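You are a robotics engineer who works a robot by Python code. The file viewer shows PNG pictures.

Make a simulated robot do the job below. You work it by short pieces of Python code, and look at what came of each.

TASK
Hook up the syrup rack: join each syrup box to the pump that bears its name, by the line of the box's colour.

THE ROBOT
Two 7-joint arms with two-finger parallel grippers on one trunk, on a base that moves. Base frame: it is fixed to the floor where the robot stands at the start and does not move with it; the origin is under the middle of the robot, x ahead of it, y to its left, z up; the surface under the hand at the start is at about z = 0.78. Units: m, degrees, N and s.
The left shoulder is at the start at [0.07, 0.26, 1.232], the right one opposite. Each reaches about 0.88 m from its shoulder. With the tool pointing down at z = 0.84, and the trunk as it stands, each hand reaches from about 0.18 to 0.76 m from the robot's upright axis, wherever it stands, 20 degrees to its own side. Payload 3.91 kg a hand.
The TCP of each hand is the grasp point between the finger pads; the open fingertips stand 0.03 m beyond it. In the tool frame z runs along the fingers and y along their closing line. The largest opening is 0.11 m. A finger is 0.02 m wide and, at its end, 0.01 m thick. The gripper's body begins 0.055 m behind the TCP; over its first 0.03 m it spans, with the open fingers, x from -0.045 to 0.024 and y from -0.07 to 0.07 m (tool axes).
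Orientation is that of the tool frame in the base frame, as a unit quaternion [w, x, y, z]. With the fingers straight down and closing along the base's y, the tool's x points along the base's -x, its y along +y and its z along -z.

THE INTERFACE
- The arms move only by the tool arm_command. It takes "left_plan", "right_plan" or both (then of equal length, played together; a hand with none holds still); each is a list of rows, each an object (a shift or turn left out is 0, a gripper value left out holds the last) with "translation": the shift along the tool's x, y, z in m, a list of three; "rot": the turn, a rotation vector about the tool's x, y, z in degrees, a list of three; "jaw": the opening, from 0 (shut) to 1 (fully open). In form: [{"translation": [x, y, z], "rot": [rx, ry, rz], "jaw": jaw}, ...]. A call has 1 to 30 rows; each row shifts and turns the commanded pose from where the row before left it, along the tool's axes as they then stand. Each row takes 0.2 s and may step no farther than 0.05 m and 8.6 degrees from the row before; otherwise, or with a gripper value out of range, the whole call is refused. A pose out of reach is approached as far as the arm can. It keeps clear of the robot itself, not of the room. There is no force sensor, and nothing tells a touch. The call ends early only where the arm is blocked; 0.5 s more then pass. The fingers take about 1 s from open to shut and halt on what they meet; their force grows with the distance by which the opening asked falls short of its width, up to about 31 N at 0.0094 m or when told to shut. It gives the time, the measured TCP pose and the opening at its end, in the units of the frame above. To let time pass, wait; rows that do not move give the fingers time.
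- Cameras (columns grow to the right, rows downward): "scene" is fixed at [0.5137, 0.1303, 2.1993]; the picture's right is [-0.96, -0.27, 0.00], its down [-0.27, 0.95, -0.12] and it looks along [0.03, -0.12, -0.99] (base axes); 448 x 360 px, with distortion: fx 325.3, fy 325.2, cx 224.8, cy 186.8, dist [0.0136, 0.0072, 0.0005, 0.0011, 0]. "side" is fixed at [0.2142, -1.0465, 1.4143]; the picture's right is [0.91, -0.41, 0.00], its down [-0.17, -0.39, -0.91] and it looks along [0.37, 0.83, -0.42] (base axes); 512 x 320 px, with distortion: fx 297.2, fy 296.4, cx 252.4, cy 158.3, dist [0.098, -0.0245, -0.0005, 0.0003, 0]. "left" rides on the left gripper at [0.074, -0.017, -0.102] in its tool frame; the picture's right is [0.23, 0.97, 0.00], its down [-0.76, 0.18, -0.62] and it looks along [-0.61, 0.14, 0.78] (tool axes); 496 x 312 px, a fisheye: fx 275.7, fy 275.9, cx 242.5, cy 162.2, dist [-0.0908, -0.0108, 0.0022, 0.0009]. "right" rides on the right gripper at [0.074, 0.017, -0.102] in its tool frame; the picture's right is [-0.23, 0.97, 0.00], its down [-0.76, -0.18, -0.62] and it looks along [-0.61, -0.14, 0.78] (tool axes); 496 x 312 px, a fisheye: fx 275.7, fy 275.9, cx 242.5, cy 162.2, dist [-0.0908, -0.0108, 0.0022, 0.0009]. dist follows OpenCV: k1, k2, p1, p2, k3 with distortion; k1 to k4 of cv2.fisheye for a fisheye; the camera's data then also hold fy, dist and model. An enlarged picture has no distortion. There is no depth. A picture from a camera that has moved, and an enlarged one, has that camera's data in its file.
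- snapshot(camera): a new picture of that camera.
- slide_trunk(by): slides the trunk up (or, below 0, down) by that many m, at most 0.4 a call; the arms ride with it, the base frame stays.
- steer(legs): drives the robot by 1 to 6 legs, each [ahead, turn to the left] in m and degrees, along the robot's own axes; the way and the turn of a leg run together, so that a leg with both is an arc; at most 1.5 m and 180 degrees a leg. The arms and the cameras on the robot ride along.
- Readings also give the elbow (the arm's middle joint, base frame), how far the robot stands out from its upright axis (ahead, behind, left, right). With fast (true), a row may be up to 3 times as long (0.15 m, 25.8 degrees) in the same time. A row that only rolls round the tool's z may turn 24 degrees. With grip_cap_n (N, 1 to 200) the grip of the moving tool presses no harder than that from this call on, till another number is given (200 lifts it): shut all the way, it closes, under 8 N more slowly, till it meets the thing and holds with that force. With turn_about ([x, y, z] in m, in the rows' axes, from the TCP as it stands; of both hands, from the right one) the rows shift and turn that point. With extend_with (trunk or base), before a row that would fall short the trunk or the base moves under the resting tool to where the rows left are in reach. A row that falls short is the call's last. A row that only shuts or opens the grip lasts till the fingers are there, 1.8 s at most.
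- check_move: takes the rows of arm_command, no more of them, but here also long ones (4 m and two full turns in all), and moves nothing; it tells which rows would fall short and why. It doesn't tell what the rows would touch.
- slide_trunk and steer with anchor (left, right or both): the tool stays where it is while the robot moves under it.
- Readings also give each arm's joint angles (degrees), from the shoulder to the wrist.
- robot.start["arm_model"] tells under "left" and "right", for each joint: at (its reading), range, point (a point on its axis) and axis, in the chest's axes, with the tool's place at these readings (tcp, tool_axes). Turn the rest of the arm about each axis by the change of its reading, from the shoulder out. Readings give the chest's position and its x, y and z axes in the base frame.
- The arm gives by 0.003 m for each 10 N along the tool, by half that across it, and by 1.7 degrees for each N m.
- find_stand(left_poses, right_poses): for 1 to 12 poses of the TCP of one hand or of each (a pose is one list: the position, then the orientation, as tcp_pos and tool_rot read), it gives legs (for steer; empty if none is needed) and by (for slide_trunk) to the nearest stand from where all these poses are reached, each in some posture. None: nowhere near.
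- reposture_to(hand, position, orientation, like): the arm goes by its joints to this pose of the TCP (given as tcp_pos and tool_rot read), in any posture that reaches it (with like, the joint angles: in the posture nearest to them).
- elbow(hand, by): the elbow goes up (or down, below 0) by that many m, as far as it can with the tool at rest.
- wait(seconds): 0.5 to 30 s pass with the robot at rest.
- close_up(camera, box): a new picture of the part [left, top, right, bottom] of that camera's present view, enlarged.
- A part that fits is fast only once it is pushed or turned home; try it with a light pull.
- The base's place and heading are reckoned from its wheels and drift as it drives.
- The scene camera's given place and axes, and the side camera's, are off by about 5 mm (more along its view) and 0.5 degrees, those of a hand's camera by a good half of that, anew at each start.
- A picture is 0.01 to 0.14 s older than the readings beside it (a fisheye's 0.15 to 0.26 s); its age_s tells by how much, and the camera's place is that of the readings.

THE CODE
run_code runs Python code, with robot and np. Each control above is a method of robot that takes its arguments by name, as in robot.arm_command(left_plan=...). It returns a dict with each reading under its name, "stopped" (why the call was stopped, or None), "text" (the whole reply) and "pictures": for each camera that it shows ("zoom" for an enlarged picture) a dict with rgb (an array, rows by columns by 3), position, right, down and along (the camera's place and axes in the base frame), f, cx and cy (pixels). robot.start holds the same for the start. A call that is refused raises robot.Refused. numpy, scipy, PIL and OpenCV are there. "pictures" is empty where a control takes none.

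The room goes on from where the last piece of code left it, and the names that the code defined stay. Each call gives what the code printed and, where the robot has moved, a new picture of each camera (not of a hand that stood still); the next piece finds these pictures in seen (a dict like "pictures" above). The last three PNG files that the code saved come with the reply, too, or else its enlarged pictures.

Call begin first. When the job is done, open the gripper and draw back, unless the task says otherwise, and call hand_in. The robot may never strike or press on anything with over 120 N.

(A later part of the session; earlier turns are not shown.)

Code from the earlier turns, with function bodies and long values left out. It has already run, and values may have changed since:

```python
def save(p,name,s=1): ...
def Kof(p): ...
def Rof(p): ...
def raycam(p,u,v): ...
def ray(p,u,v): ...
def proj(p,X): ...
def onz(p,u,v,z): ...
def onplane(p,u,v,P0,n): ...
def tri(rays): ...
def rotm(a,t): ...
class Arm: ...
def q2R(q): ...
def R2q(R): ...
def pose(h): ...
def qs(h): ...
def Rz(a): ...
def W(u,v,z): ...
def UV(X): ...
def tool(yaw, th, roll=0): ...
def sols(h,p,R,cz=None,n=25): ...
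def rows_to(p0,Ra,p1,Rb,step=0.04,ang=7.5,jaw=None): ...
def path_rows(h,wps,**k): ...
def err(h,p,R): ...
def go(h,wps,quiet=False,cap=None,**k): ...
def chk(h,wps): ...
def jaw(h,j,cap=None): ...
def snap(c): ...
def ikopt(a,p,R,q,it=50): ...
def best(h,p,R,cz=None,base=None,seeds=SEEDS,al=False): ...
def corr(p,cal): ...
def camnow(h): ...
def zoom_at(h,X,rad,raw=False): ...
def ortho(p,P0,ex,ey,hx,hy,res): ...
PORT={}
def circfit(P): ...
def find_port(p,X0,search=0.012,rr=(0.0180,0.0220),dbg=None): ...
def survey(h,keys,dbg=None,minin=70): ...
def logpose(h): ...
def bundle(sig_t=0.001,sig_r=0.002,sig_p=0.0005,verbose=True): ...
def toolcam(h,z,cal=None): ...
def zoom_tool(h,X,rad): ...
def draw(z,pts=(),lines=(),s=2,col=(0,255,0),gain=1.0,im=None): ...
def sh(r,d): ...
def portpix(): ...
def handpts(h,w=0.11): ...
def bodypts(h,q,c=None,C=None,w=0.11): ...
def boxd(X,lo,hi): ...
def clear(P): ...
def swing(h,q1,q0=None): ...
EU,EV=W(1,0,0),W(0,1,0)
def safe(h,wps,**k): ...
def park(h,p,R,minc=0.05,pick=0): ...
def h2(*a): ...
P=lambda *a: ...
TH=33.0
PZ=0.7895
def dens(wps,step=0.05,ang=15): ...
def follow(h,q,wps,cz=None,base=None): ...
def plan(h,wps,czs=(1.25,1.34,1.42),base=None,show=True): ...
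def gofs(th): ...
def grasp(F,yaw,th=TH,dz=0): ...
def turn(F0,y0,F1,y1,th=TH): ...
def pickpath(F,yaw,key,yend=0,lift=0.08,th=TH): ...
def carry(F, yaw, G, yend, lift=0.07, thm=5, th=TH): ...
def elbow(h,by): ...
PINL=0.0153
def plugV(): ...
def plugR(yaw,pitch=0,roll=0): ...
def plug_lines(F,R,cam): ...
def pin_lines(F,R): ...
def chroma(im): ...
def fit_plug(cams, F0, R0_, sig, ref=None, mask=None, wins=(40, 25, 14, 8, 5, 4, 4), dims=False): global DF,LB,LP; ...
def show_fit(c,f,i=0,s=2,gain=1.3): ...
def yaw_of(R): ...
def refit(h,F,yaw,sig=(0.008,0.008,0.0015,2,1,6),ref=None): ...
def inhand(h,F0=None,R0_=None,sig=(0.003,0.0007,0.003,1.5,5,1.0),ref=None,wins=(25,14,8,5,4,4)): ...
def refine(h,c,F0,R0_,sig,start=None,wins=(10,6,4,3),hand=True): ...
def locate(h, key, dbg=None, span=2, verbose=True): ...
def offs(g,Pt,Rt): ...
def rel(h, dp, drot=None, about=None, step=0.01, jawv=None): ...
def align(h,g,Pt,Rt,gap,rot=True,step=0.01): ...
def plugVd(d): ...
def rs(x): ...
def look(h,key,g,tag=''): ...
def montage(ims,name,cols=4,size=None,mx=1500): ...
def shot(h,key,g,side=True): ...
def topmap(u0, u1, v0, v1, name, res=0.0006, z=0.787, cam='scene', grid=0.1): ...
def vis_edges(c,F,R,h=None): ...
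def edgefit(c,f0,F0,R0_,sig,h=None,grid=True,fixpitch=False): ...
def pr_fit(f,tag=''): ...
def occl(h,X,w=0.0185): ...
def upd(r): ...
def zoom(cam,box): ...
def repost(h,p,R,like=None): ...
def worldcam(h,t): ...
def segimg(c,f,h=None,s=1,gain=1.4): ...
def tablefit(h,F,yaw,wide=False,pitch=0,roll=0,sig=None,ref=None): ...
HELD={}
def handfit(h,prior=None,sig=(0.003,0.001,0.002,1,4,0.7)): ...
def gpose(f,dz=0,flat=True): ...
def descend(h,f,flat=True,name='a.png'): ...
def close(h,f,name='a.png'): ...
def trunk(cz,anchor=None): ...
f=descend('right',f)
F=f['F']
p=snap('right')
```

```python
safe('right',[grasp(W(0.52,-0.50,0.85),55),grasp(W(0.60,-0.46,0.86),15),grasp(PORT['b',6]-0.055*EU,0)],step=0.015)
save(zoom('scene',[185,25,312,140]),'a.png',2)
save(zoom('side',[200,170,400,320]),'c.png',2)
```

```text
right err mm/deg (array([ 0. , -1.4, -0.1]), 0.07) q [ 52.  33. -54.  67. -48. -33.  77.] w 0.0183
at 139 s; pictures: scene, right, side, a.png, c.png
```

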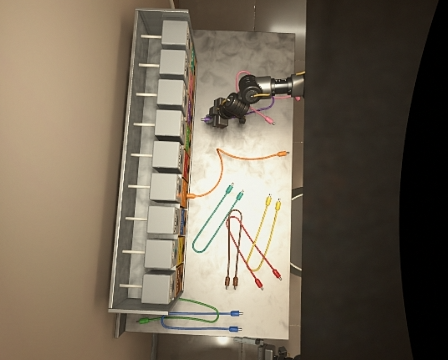

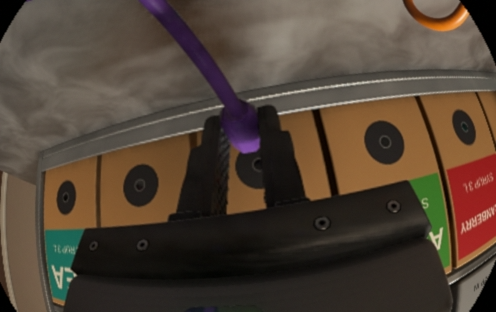

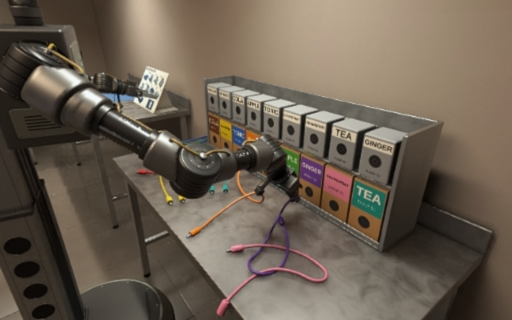

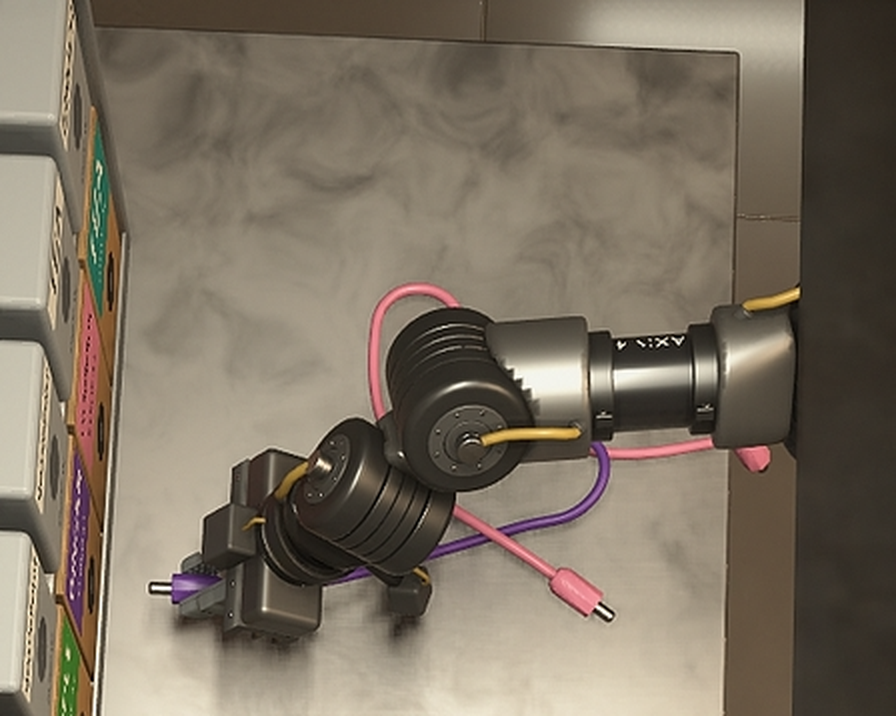

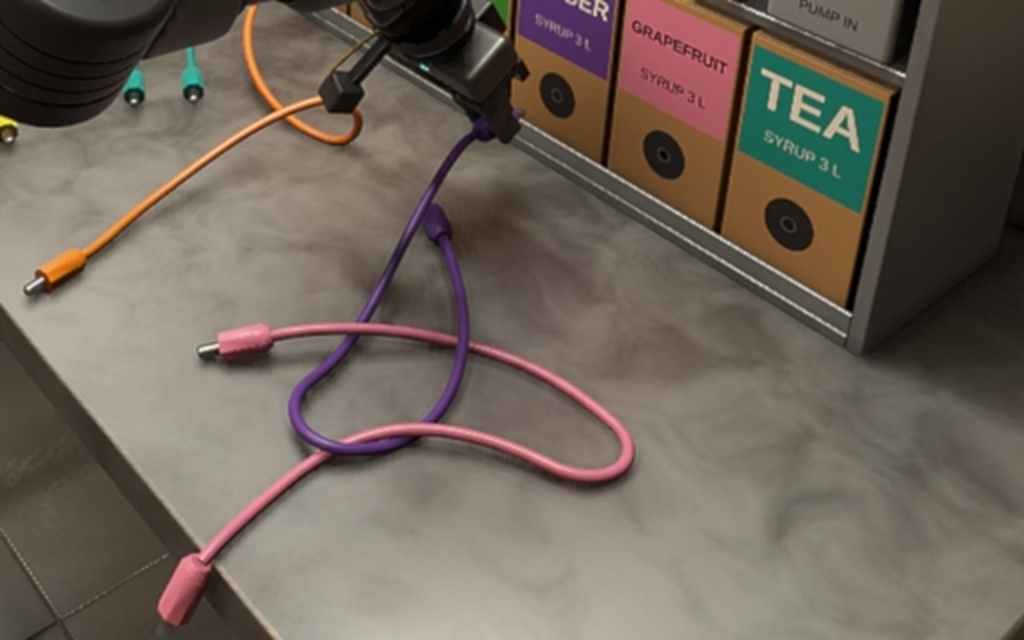

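```python
def approach(h,key,prior=None):
    ims=[];g=handfit(h,prior or HELD.get(h));ims.append(g['im'])
    dbg=[];r=locate(h,key,dbg)
    if r is None:print('no ports');return None
    o,a=offs(g,*r);print('start',(o*1000).round(1),a.round(1))
    if np.abs(o[1:]).max()>0.012 or np.abs(a).max()>12:print('large offset');montage(ims+dbg,'a.png',size=400);return None
    align(h,g,*r,0.016)
    g2=handfit(h,g);ims.append(g2['im']);g=dict(F=(g['F']+g2['F'])/2,R=g2['R']);HELD[h]=g
    for gap in(0.008,0.005,0.004,0.004):
        r=look(h,key,g,'  at');o,a=offs(g,*r)
        if o[0]>-0.0095 and np.abs(o[1:]).max()<0.0006 and np.abs(a).max()<1.2:break
        align(h,g,*r,max(0.003,min(gap,-o[0]-0.002)),rot=np.abs(a).max()>0.7,step=0.004)
    else:r=look(h,key,g,'  at')
    return g,r,ims
def enter(h,key,g,r,ims,side=True):
    o,a=offs(g,*r);rel(h,r[1]@np.array([0.005-o[0],-0.7*o[1],-0.7*o[2]]),step=0.003)
    r=look(h,key,g,'  entered');g2=handfit(h,g);ims.append(g2['im']);o,a=offs(g2,*r);print('  by new fit',(o*1000).round(1),a.round(1))
    if side:ims.append(zoom_at('side',PORT[key]-0.01*EU,0.025)['rgb'][:,96:416])
    ok=offs(g,*r)[0][0]>0.002 and o[0]>0.001 and np.abs(a).max()<3
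    return ok,r
def home(h,key,g,r,ims,side=True):
    o,a=offs(g,*r);rel(h,r[1][:,0]*(PINL+0.0045-o[0]),step=0.004)
    r=look(h,key,g,'  pushed');o,a=offs(g,*r);d0=o[0];ex=0
    for i in range(2):
        if o[0]>0.0143:break
        rel(h,r[1][:,0]*0.003,step=0.003);ex+=0.003;r=look(h,key,g,'  pushed more');o,a=offs(g,*r)
    g2=handfit(h,g);print('  by new fit',(offs(g2,*r)[0]*1000).round(1));ims.append(g2['im'])
    return o[0]>0.0138,r,ex
def seated(h,key,r=None):
    r=r or locate(h,key,verbose=False);Pt,Rt=r
    z=zoom_tool(h,Pt-0.014*Rt[:,0],0.026);sig=[0.006,0.0004,0.0004,4,1.5,1.5]
    f=fit_plug([z],Pt,Rt,sig,wins=(25,14,8,5,4));f=edgefit(z,f,Pt,Rt,sig)
    print('  seated',key,'face offset mm',f['x'][:3],'ang',f['x'][3:],f['rms']);return draw(z,lines=plug_lines(Pt,Rt,z),s=1,gain=1.4),f
def letgo(h,key,g,r,ims,ex=0,side=True,up=0.03):
    rel(h,-r[1][:,0]*(0.005+ex),step=0.005);jaw(h,0.0,cap=3);rel(h,-r[1][:,0]*0.010,step=0.0025)
    r=look(h,key,g,'  after light pull');jaw(h,0.38,cap=200)
    p,R=pose(h);go(h,[(p-0.015*EU+[0,0,up],R)],step=0.015,quiet=True)
    im,f=seated(h,key);ims.append(im)
    if side:ims.append(zoom_at('side',PORT[key]-0.015*EU,0.025)['rgb'][:,96:416])
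    return f
def plugin(h,key,side=True):
    a_=approach(h,key)
    if a_ is None:return False
    g,r,ims=a_;o,a=offs(g,*r);ok=np.abs(o[1:]).max()<0.0012
    if ok:ok,r=enter(h,key,g,r,ims,side)
    if ok:ok,r,ex=home(h,key,g,r,ims,side)
    if ok:letgo(h,key,g,r,ims,ex,side)
    global LAST;LAST=(g,r,ims);montage(ims,'a.png',size=375);print('ok',ok);return ok
g,r,ims=approach('right',('b',6))
ok,r=enter('right',('b',6),g,r,ims);print(ok);montage(ims,'a.png',size=400)
```

```text
hand 0.91 tip [ 44.6   0.1 -21.2] mid [ 15.3  -0.2 -21.2] yaw,pitch [0.5 0.1] w 0.0183
  locate [(4, 120, [1.1, -1.4, 0.3]), (5, 120, [0.8, -1.5, 0.5]), (6, 45, [-1.1, -0.8, 1.0]), (7, 120, [0.7, -0.9, 0.4]), (8, 120, [1.2, -1.2, 0.1])] -> [ 1.3 -1.2  0.3] [ 0.02  0.   -0.01]
start [-40.3  -0.   -0.2] [0.5 0. ]
  hand 0.93 tip [ 44.6   0.2 -21.2] mid [ 15.3  -0.1 -21.3] yaw,pitch [0.6 0.1] w 0.0183
  at tip offset mm [-16.1   0.4  -0.2] ang [0.2 0. ]
  at tip offset mm [-8.2  0.1 -0.6] ang [0.2 0. ]
  at tip offset mm [-4.4  0.2  0.6] ang [0.2 0. ]
  entered tip offset mm [3.1 0.1 0.2] ang [0.3 0. ]
  hand 0.96 tip [ 44.3   0.2 -21.1] mid [ 15.   -0.1 -21.1] yaw,pitch [ 0.5 -0. ] w 0.0183
  by new fit [2.8 0.2 0.3] [ 0.2 -0.1]
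True
at 143 s; pictures: scene, right, side, a.png
```

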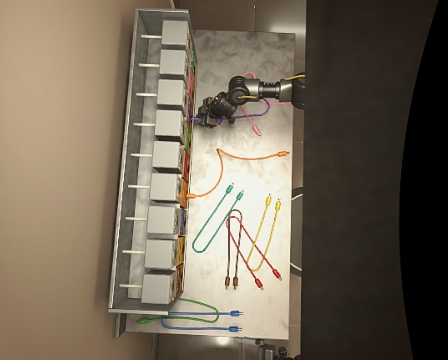

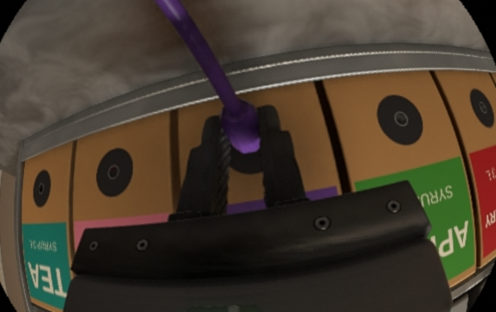

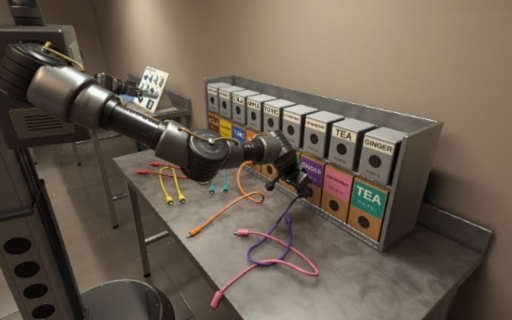

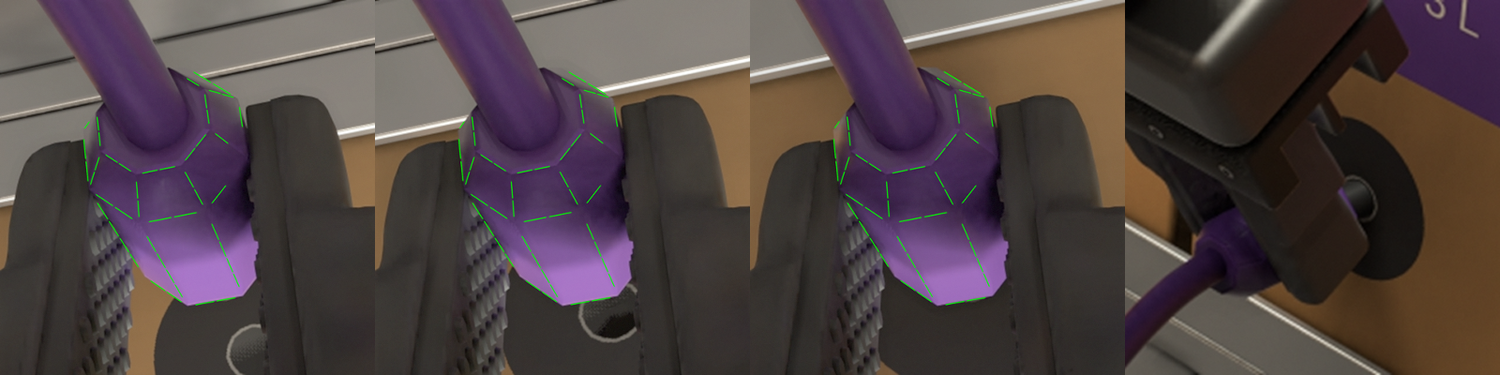

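```python
ims=[];ok,r,ex=home('right',('b',6),g,r,ims);print(ok)
if ok:letgo('right',('b',6),g,r,ims,ex)
montage(ims,'a.png',size=450)
save(zoom('side',[190,170,400,320]),'c.png',2)
```

```text
pushed tip offset mm [15.3  0.1  0.1] ang [ 0.2 -0.4]
  hand 0.96 tip [ 44.3   0.2 -21.2] mid [ 15.   -0.1 -21.2] yaw,pitch [ 0.5 -0. ] w 0.0183
  by new fit [15.   0.1  0.2]
True
  after light pull tip offset mm [10.7  0.2  1.3] ang [0.4 0.3]
  seated ('b', 6) face offset mm [-0.66 -0.08  0.  ] ang [-0.12 -0.62  0.24] 1.04
at 149 s; pictures: scene, right, side, a.png, c.png
```

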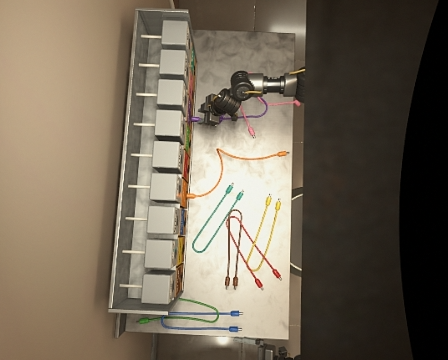

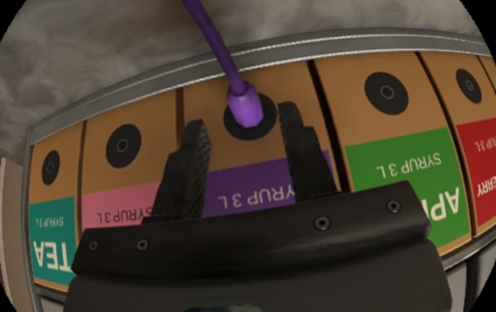

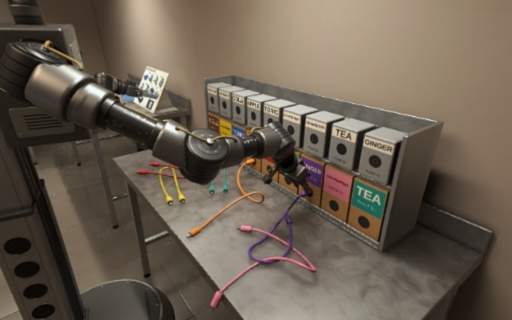

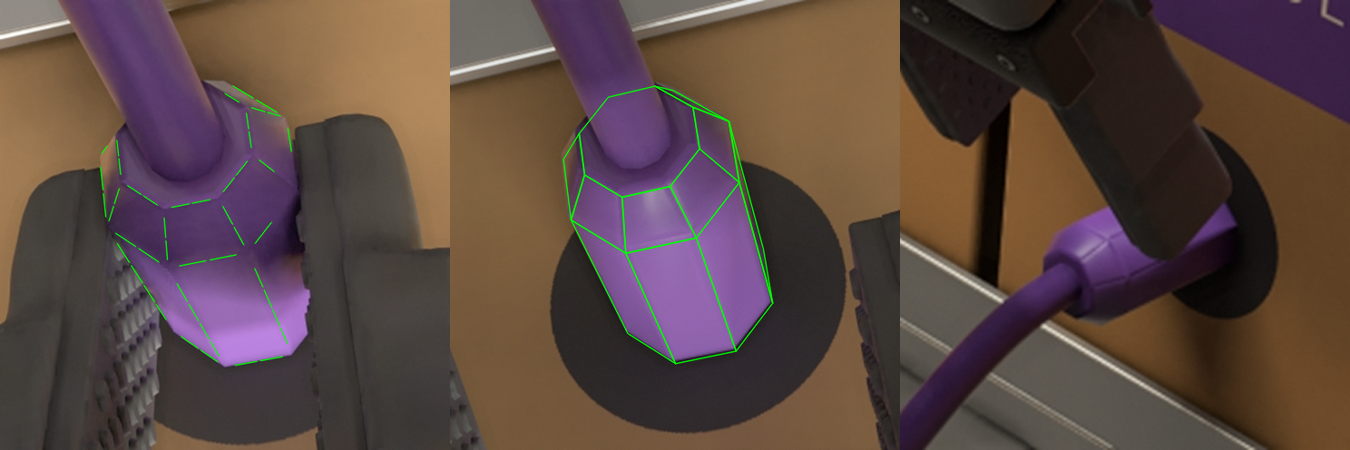

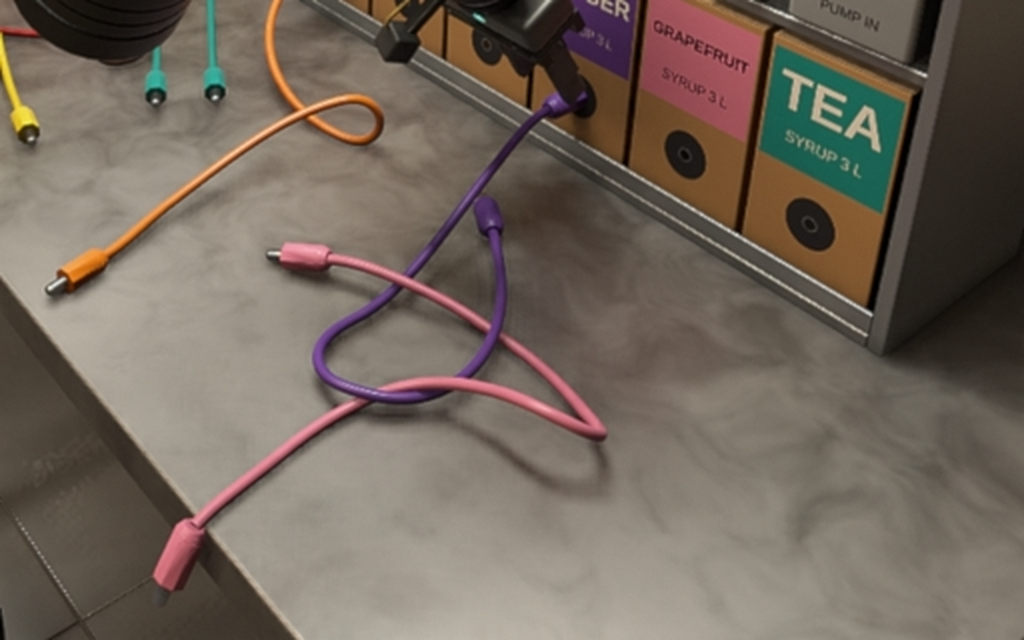

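```python
safe('right',[(W(0.58,-0.45,0.98),tool(0,33)),(W(0.50,-0.72,1.0),tool(30,30))])
topmap(0.18,0.70,-0.75,-0.20,'a.png')
save(snap('right'),'b.png',2)
```

```text
right err mm/deg (array([3.1, 1.8, 0. ]), 0.36) q [  86.   42. -117.   19.  -54.   52.   43.] w 0.0414
at 152 s; pictures: scene, right, side, a.png, b.png
```

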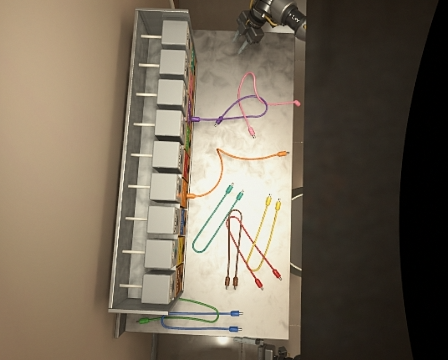

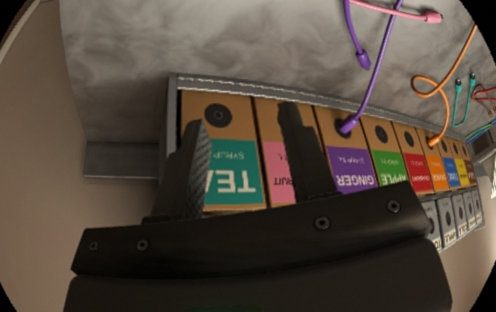

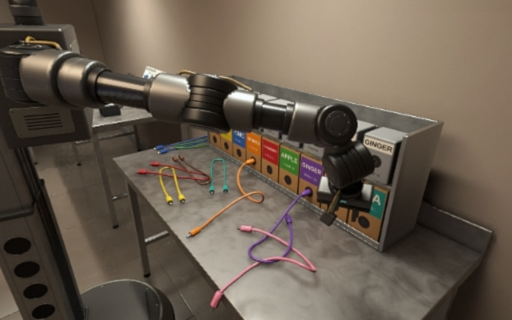

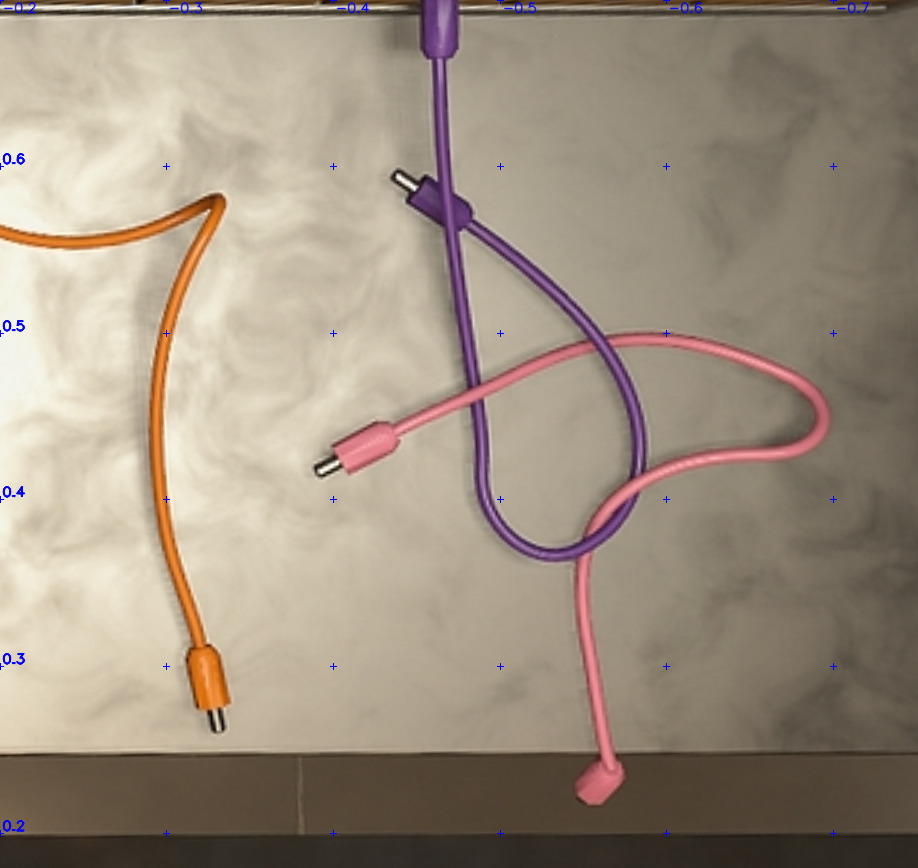

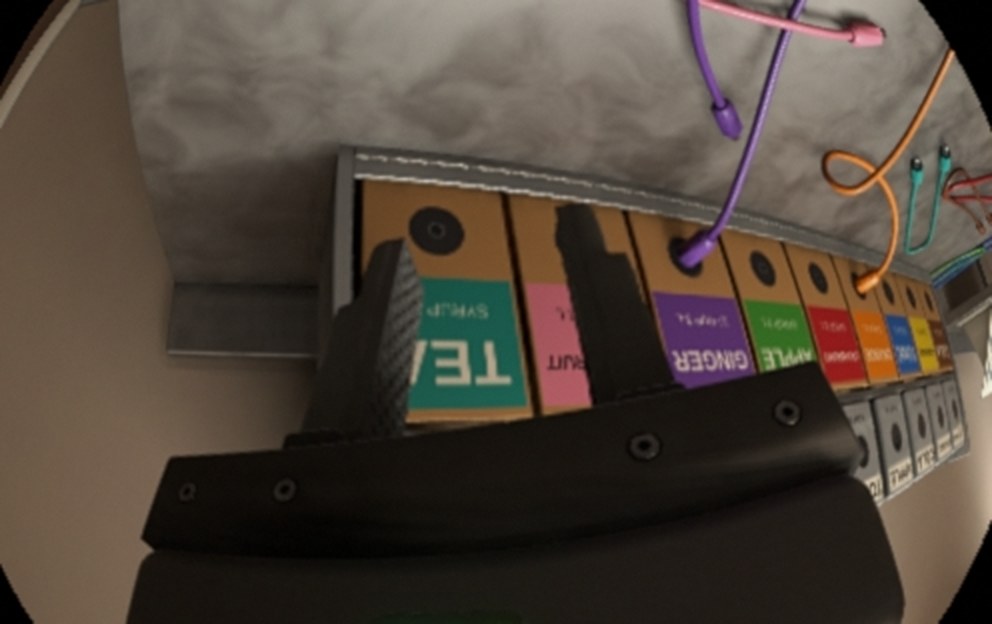

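```python
FP=W(0.424,-0.412,PZ);yp=115
w_=[(W(0.43,-0.50,0.93),tool(80,30)),grasp(FP,yp,TH,0.05)]
w2=[grasp(FP,yp),(W(0.43,-0.47,0.95),tool(90,45)),(W(0.45,-0.56,1.1),tool(50,65)),(W(0.50,-0.60,1.3),tool(0,85)),(W(0.50,-0.62,1.45),tool(-20,90))]
print(chk('right',w_+w2))
safe('right',w_)
f=tablefit('right',FP,yp,wide=True,sig=[0.008,0.008,0.002,15,3,8]);montage([f['im']],'a.png')
```

```text
every row is in reach
right err mm/deg (array([-2.6, -1.1, -1.2]), 0.28) q [  76.   32. -110.   52.  -70.   39.  -18.] w 0.0414
  table 126 128 0.93 [ 0.4214 -0.4091  0.7894] yaw 120.5 pitch -10.1 roll -6.0
at 155 s; pictures: scene, right, side, a.png
```

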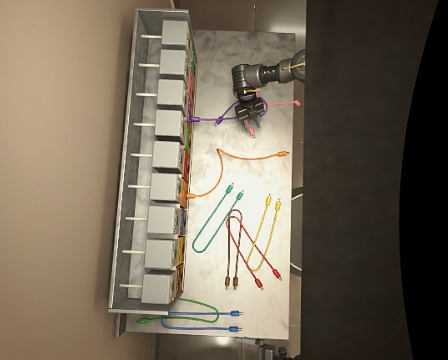

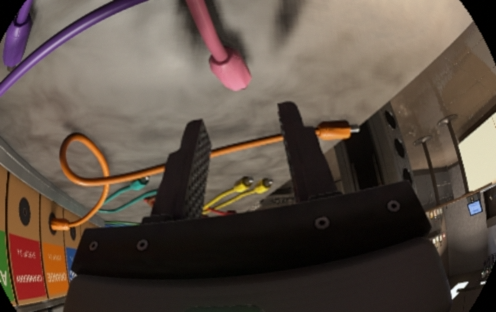

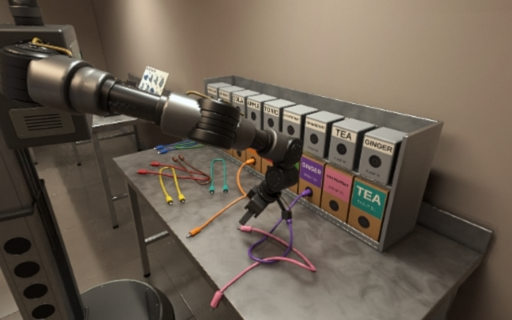

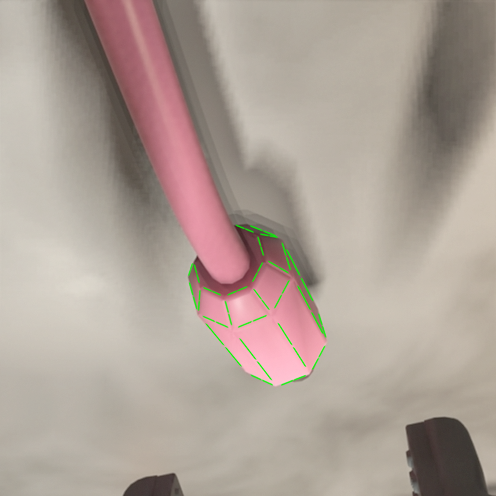

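```python
f=descend('right',f,flat=False)
g=close('right',f)
p,R=pose('right')
safe('right',[(p+[0,0,0.02],R),(W(0.43,-0.47,0.95),tool(90,45)),(W(0.45,-0.56,1.1),tool(50,65))],step=0.015,ang=5)
save(zoom('side',[190,120,400,320]),'c.png',2)
```

```text
table 152 161 1.02 [ 0.4236 -0.4122  0.7908] yaw 119.9 pitch -11.7 roll -4.7
  table 150 152 1.04 [ 0.4241 -0.4109  0.79  ] yaw 120.1 pitch -11.8 roll -4.6
  plug off nominal mm [ 0.5 -1.7  1.1]
  hand 0.89 tip [ 44.   -0.1 -19.8] mid [ 14.7  -0.2 -19.7] yaw,pitch [ 0.4 -0.3] w 0.019
right err mm/deg (array([ 0. , -0.7,  2.5]), 0.29) q [ 59.  72. -58.  82. -48.  42.  48.] w 0.0181
at 163 s; pictures: scene, right, side, a.png, c.png
```

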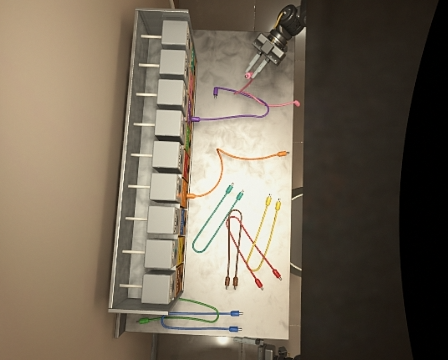

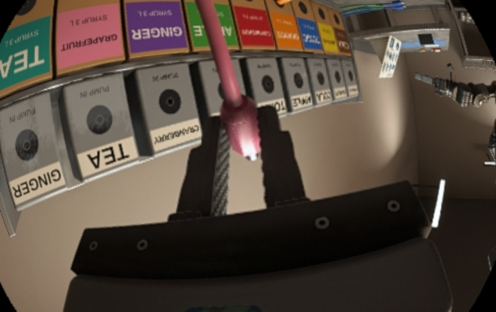

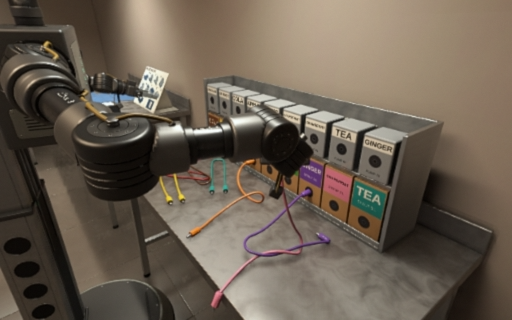

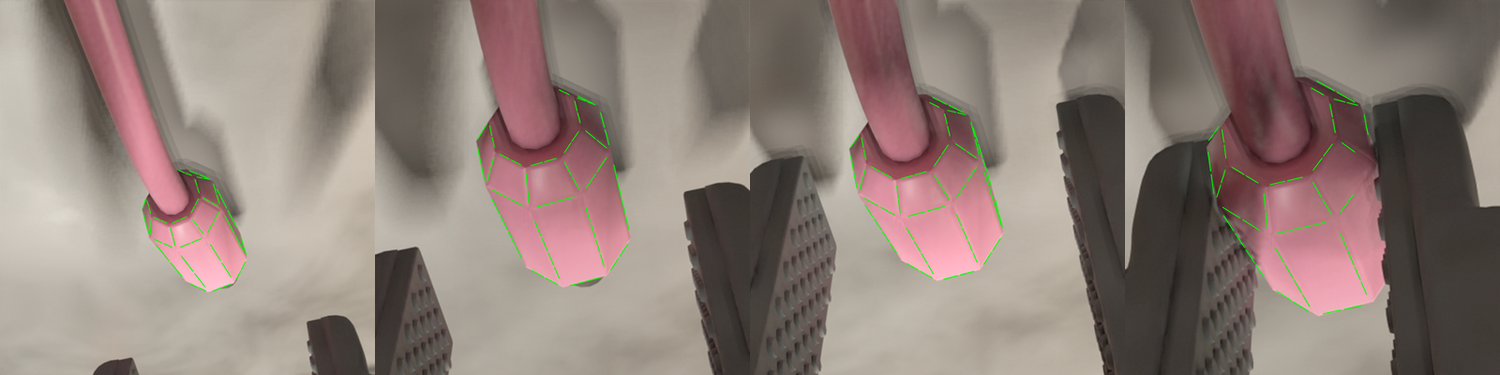

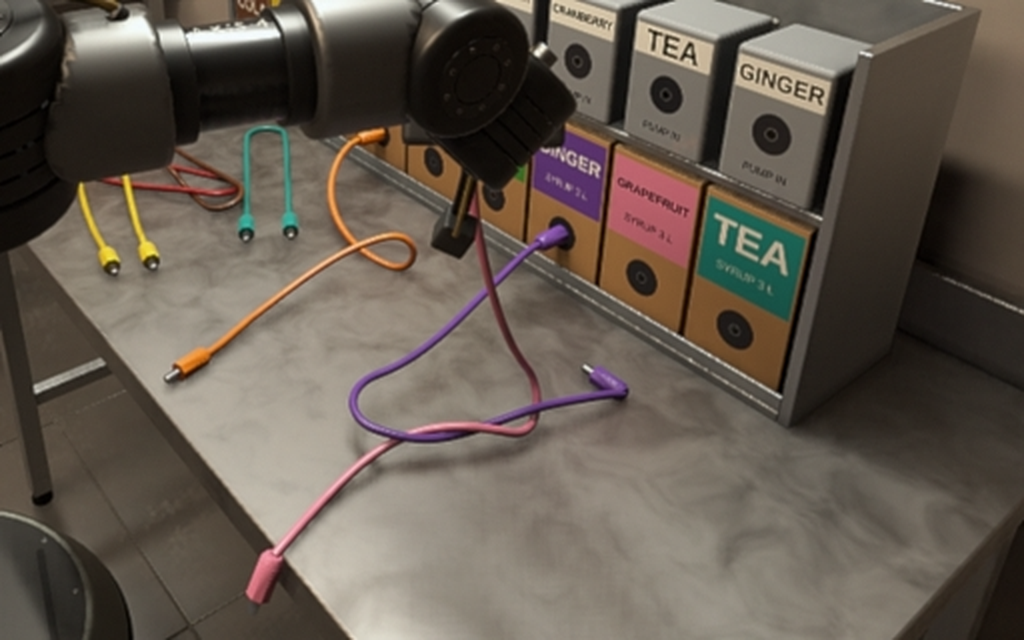

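```python
safe('right',[(W(0.52,-0.60,1.25),tool(10,80))],step=0.015,ang=5)
save(zoom('side',[190,120,400,320]),'c.png',2)
topmap(0.18,0.70,-0.85,-0.30,'a.png')
```

```text
right err mm/deg (array([-0.8,  1. , -1.3]), 0.32) q [ 52.  75. -40. 100. -24.   0.  83.] w 0.0181
at 167 s; pictures: scene, right, side, c.png, a.png
```

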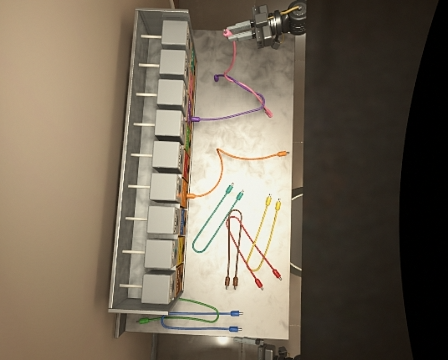

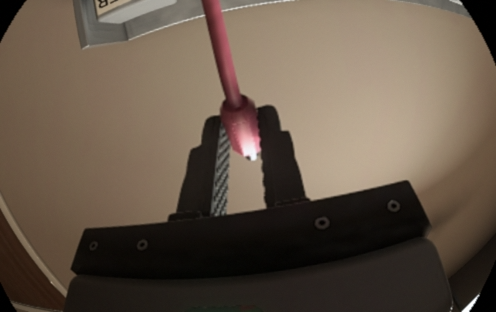

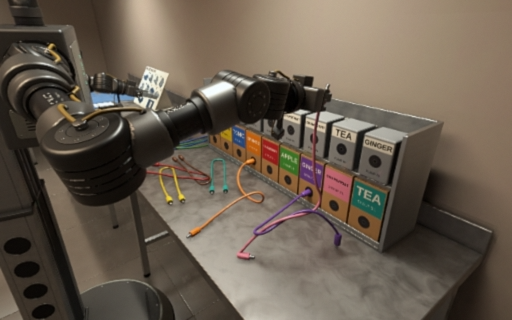

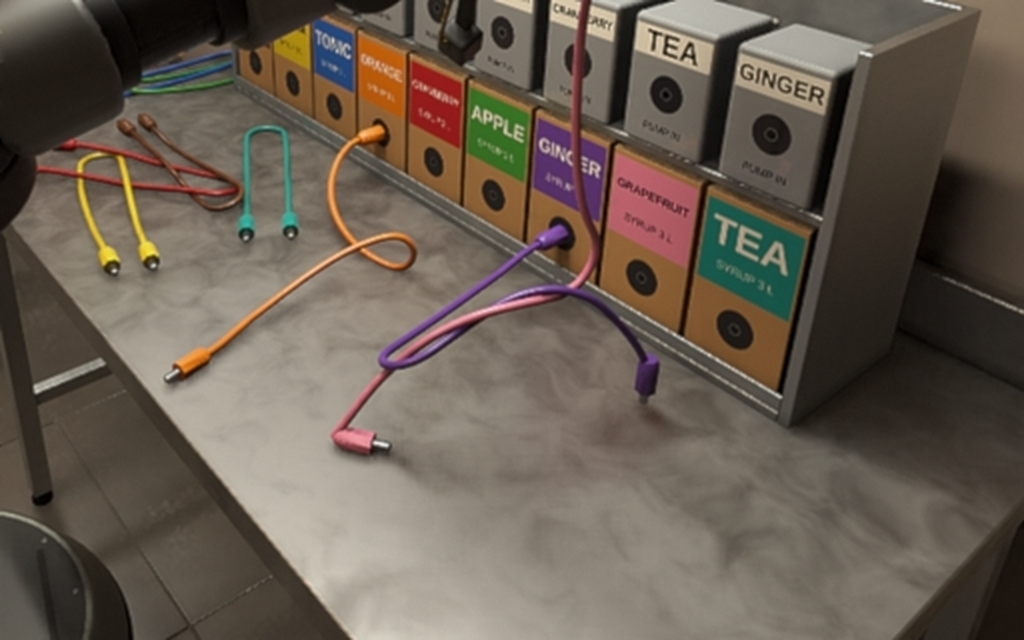

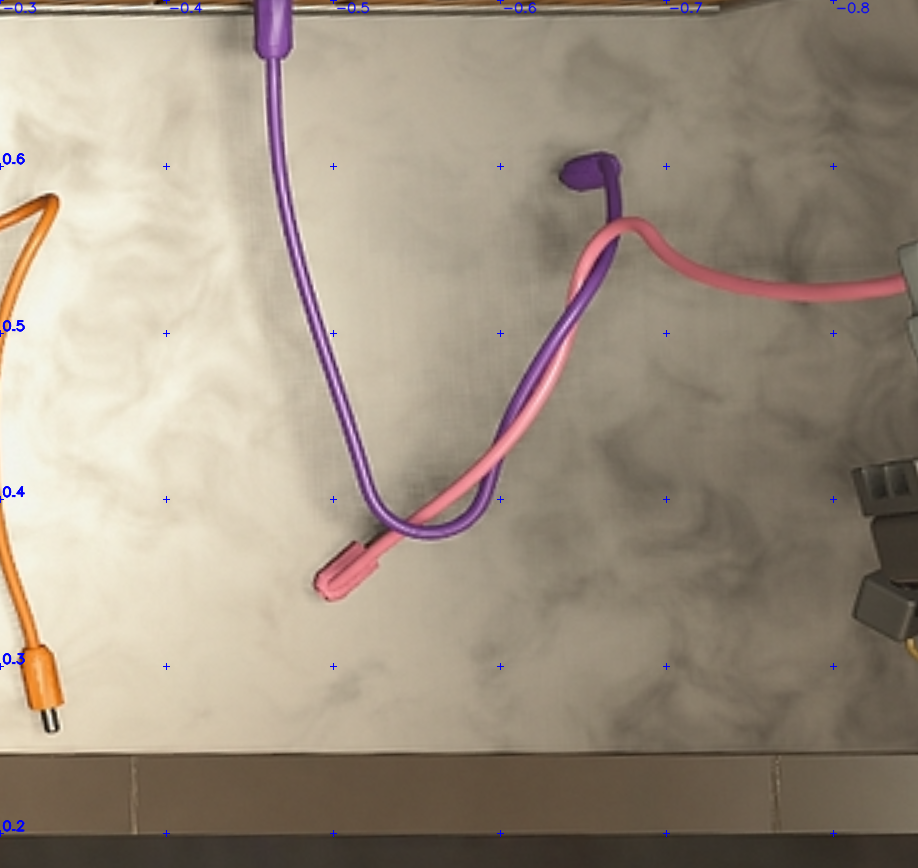

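```python
safe('right',[(W(0.52,-0.62,1.38),tool(0,85))],step=0.012,ang=5)
upd(robot.wait(seconds=1))
save(zoom('side',[190,60,400,300]),'c.png',2)
```

```text
right err mm/deg (array([-0.3,  1.1, -0.3]), 0.26) q [ 71.  72. -37. 100. -40. -12.  90.] w 0.0181
at 173 s; pictures: scene, right, side, c.png
```

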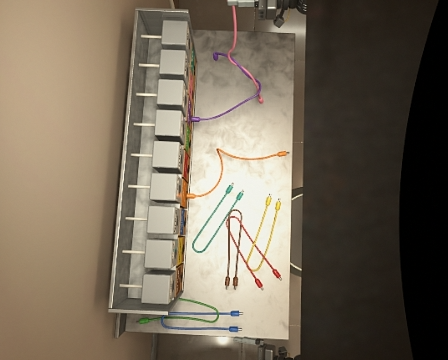

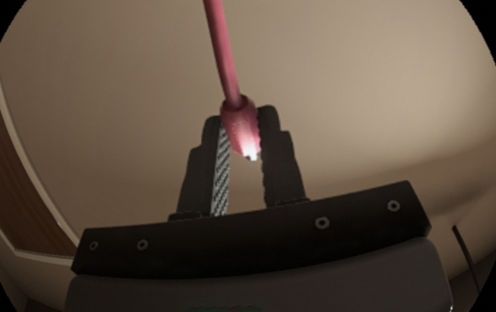

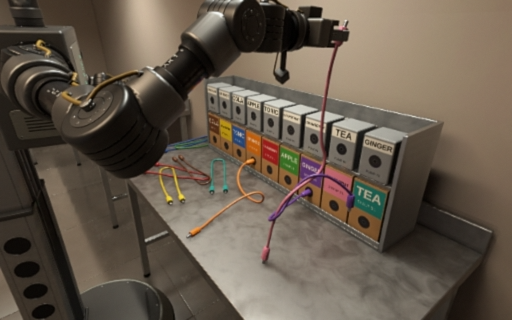

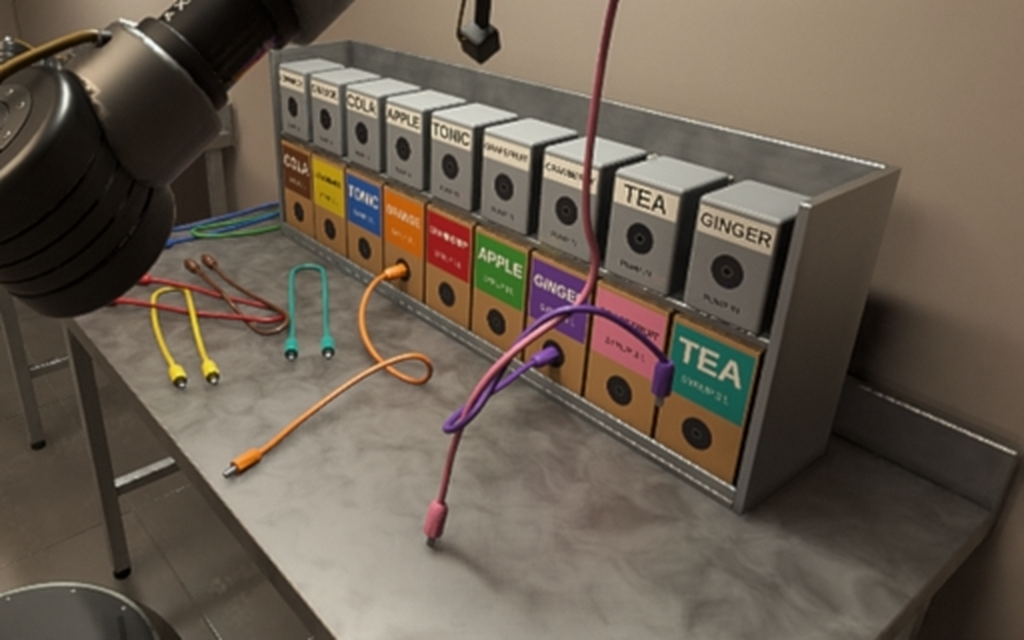

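```python
safe('right',[(W(0.50,-0.66,1.52),tool(0,88))],step=0.012,ang=5)
upd(robot.wait(seconds=1))
save(zoom('side',[190,40,400,300]),'c.png',2)
```

```text
right err mm/deg (array([1. , 0.9, 1.3]), 0.41) q [ 95.  64. -36.  80. -60.  -8.  84.] w 0.0181
at 178 s; pictures: scene, right, side, c.png
```

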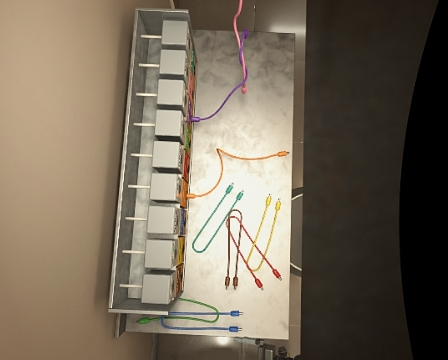

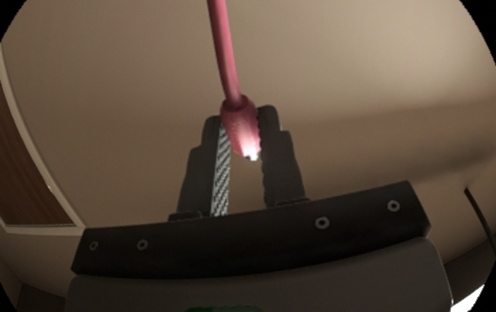

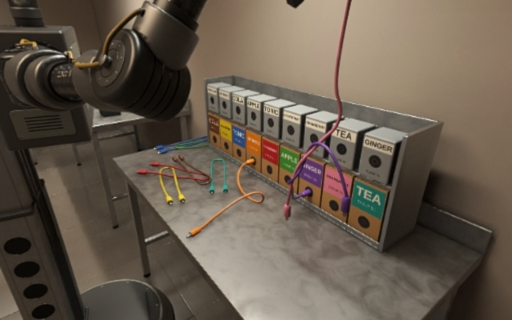

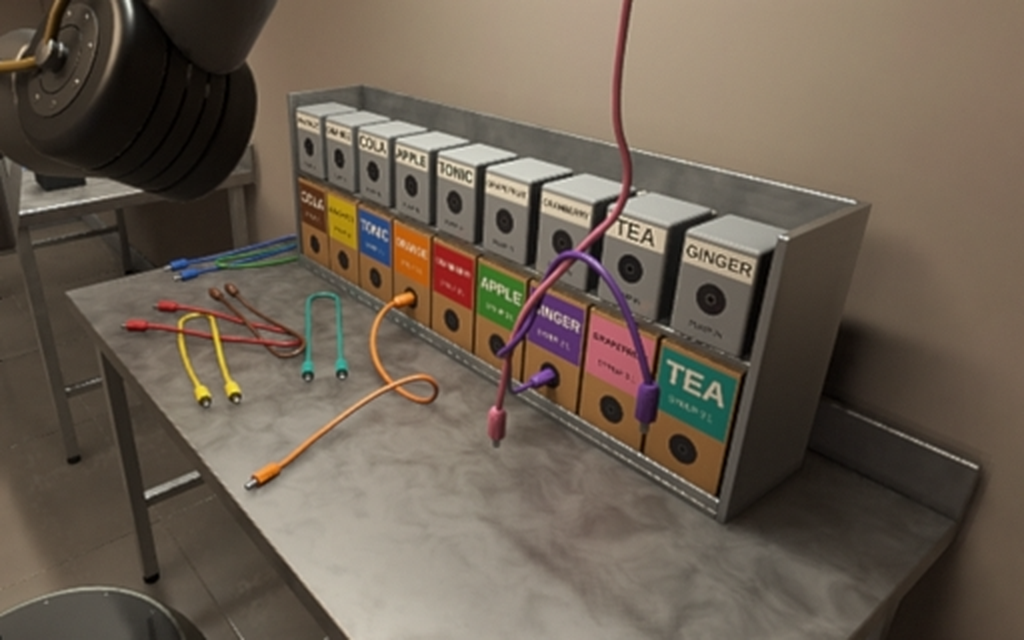

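```python
trunk(1.42)
safe('right',[(W(0.47,-0.74,1.64),tool(-10,88))],step=0.012,ang=5)
upd(robot.wait(seconds=1.5))
save(zoom('side',[190,20,420,300]),'c.png',2)
```

```text
trunk None [0.001 0.    1.42 ]
right err mm/deg (array([2.8, 0.6, 0.9]), 0.24) q [ 95.  68. -37.  75. -57. -11.  79.] w 0.0181
at 187 s; pictures: scene, right, left, side, c.png
```

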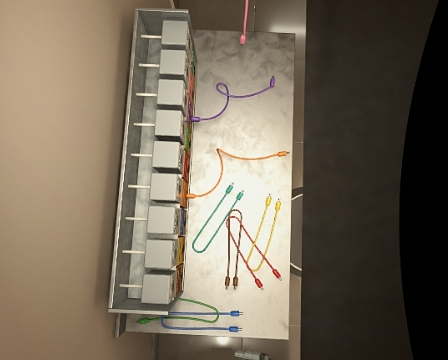

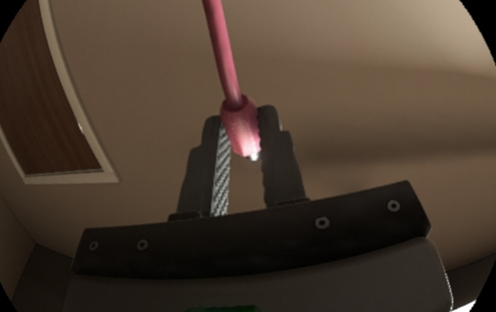

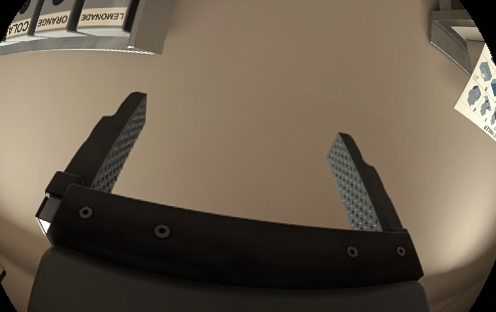

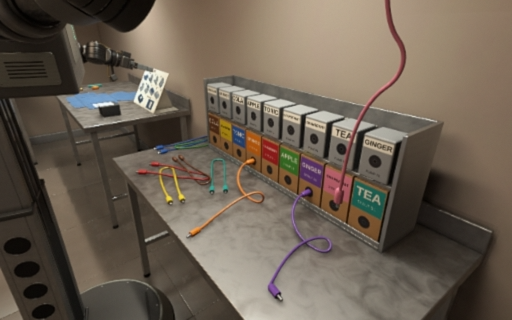

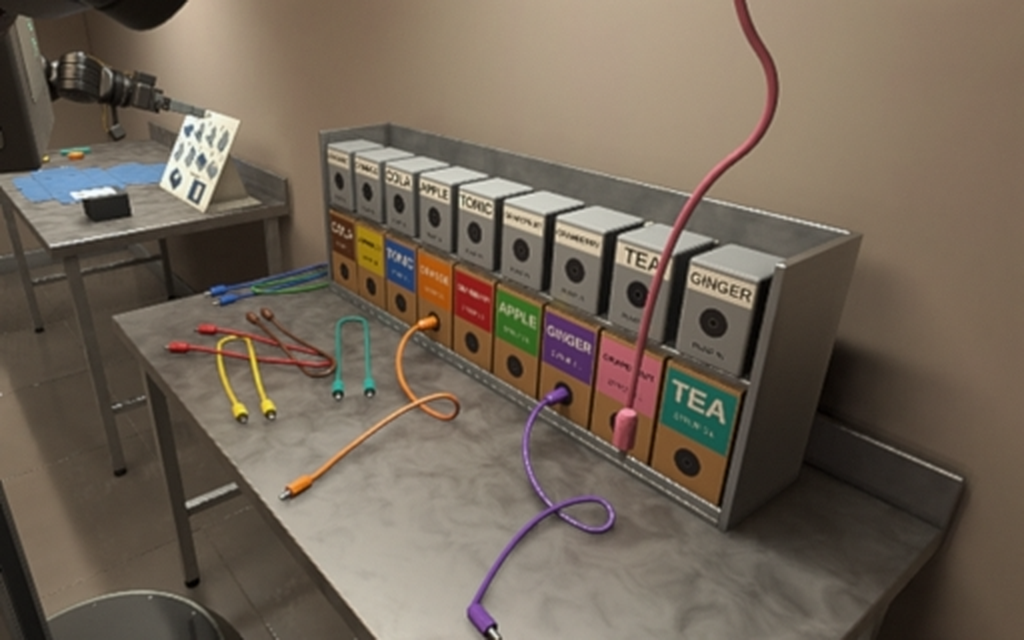

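```python
def tri2(a,b):
    X,e=tri([ray(camnow('scene'),*a),ray(camnow('side'),*b)]);return UV(X),e
print(tri2((243,40),(341,196)),UV(pose('right')[0]))
w_=[(W(0.42,-0.52,1.60),tool(0,85)),(W(0.42,-0.50,1.44),tool(0,80))]
safe('right',w_,step=0.012,ang=5);upd(robot.wait(seconds=1))
```

```text
(array([ 0.4996, -0.7079,  1.0307]), [0.007, 0.007]) [ 0.4724 -0.7396  1.6409]
right err mm/deg (array([-0.8,  0.4, -1.1]), 0.57) q [ 64.  85. -40. 136. -40. -30. 114.] w 0.0181
at 200 s; pictures: scene, right, side
```

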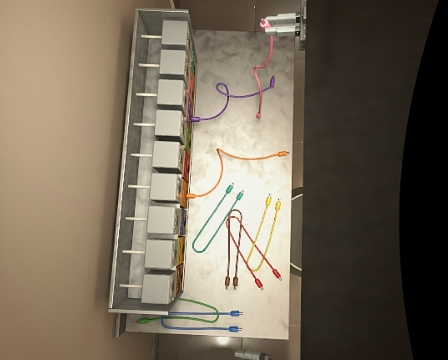

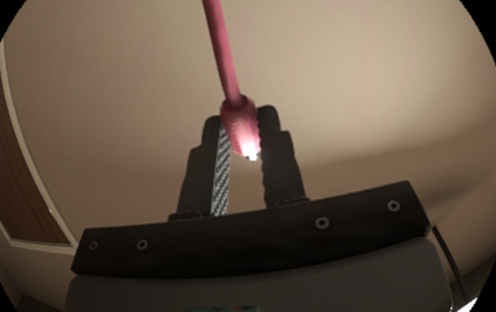

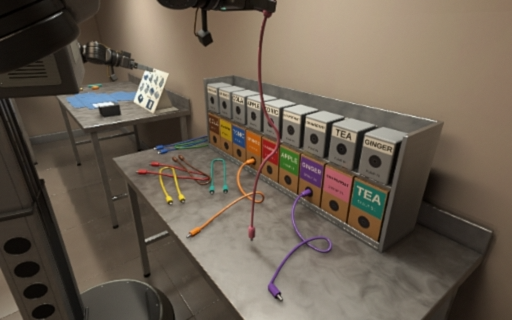

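```python
w_=[(W(0.40,-0.42,1.44),tool(0,80)),(W(0.40,-0.46,1.36),tool(0,80)),(W(0.42,-0.56,1.24),tool(0,75))]
safe('right',w_,step=0.012,ang=5)
save(zoom('side',[170,120,400,320]),'c.png',2)
```

```text
CHECK right hand would fall short: row 1, 2 (row 1: joint 4 at its end (1 is at the shoulder); short by 0.034 m and 0.0 degrees; another posture of the arm reaches the last pose; with extend_with the robot looks for a place from which the rows are in reach)
at 200 s; pictures: scene, side, c.png
```

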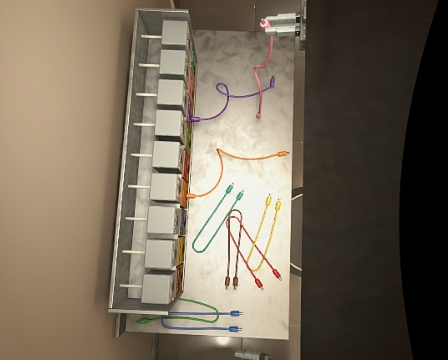

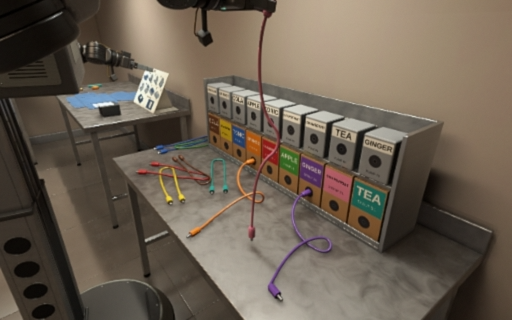

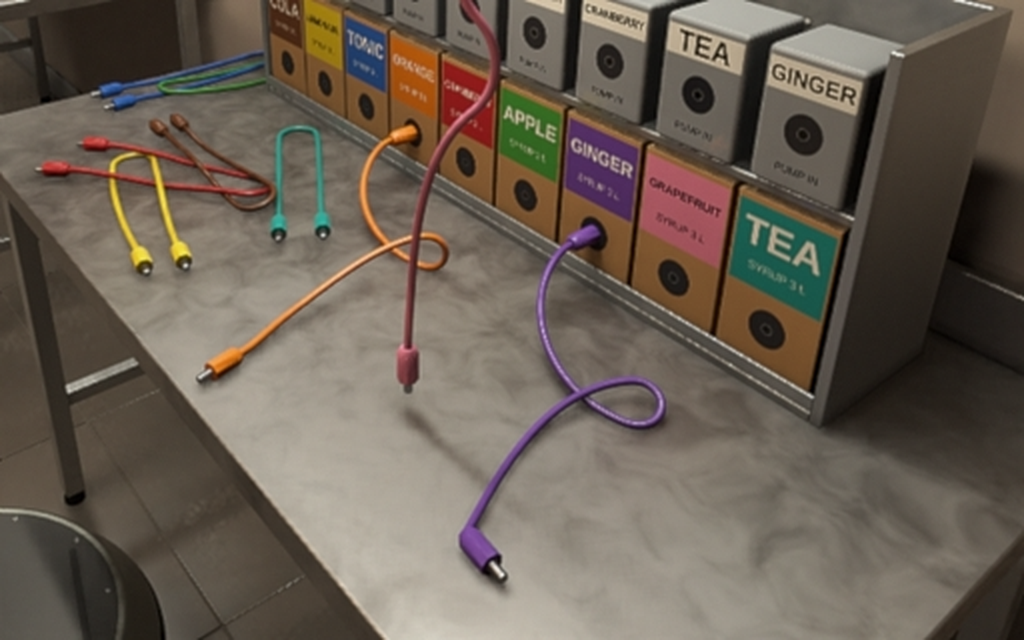

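```python
w_=[(W(0.42,-0.42,1.43),tool(35,75)),(W(0.42,-0.46,1.36),tool(35,75)),(W(0.43,-0.56,1.24),tool(20,70))]
safe('right',w_,step=0.012,ang=5)
save(zoom('side',[170,120,400,320]),'c.png',2)
```

```text
right err mm/deg (array([-0.4, -0.3, -0.4]), 0.18) q [ 38.  87. -54. 110.  -7.   8.  78.] w 0.0181
at 207 s; pictures: scene, right, side, c.png
```

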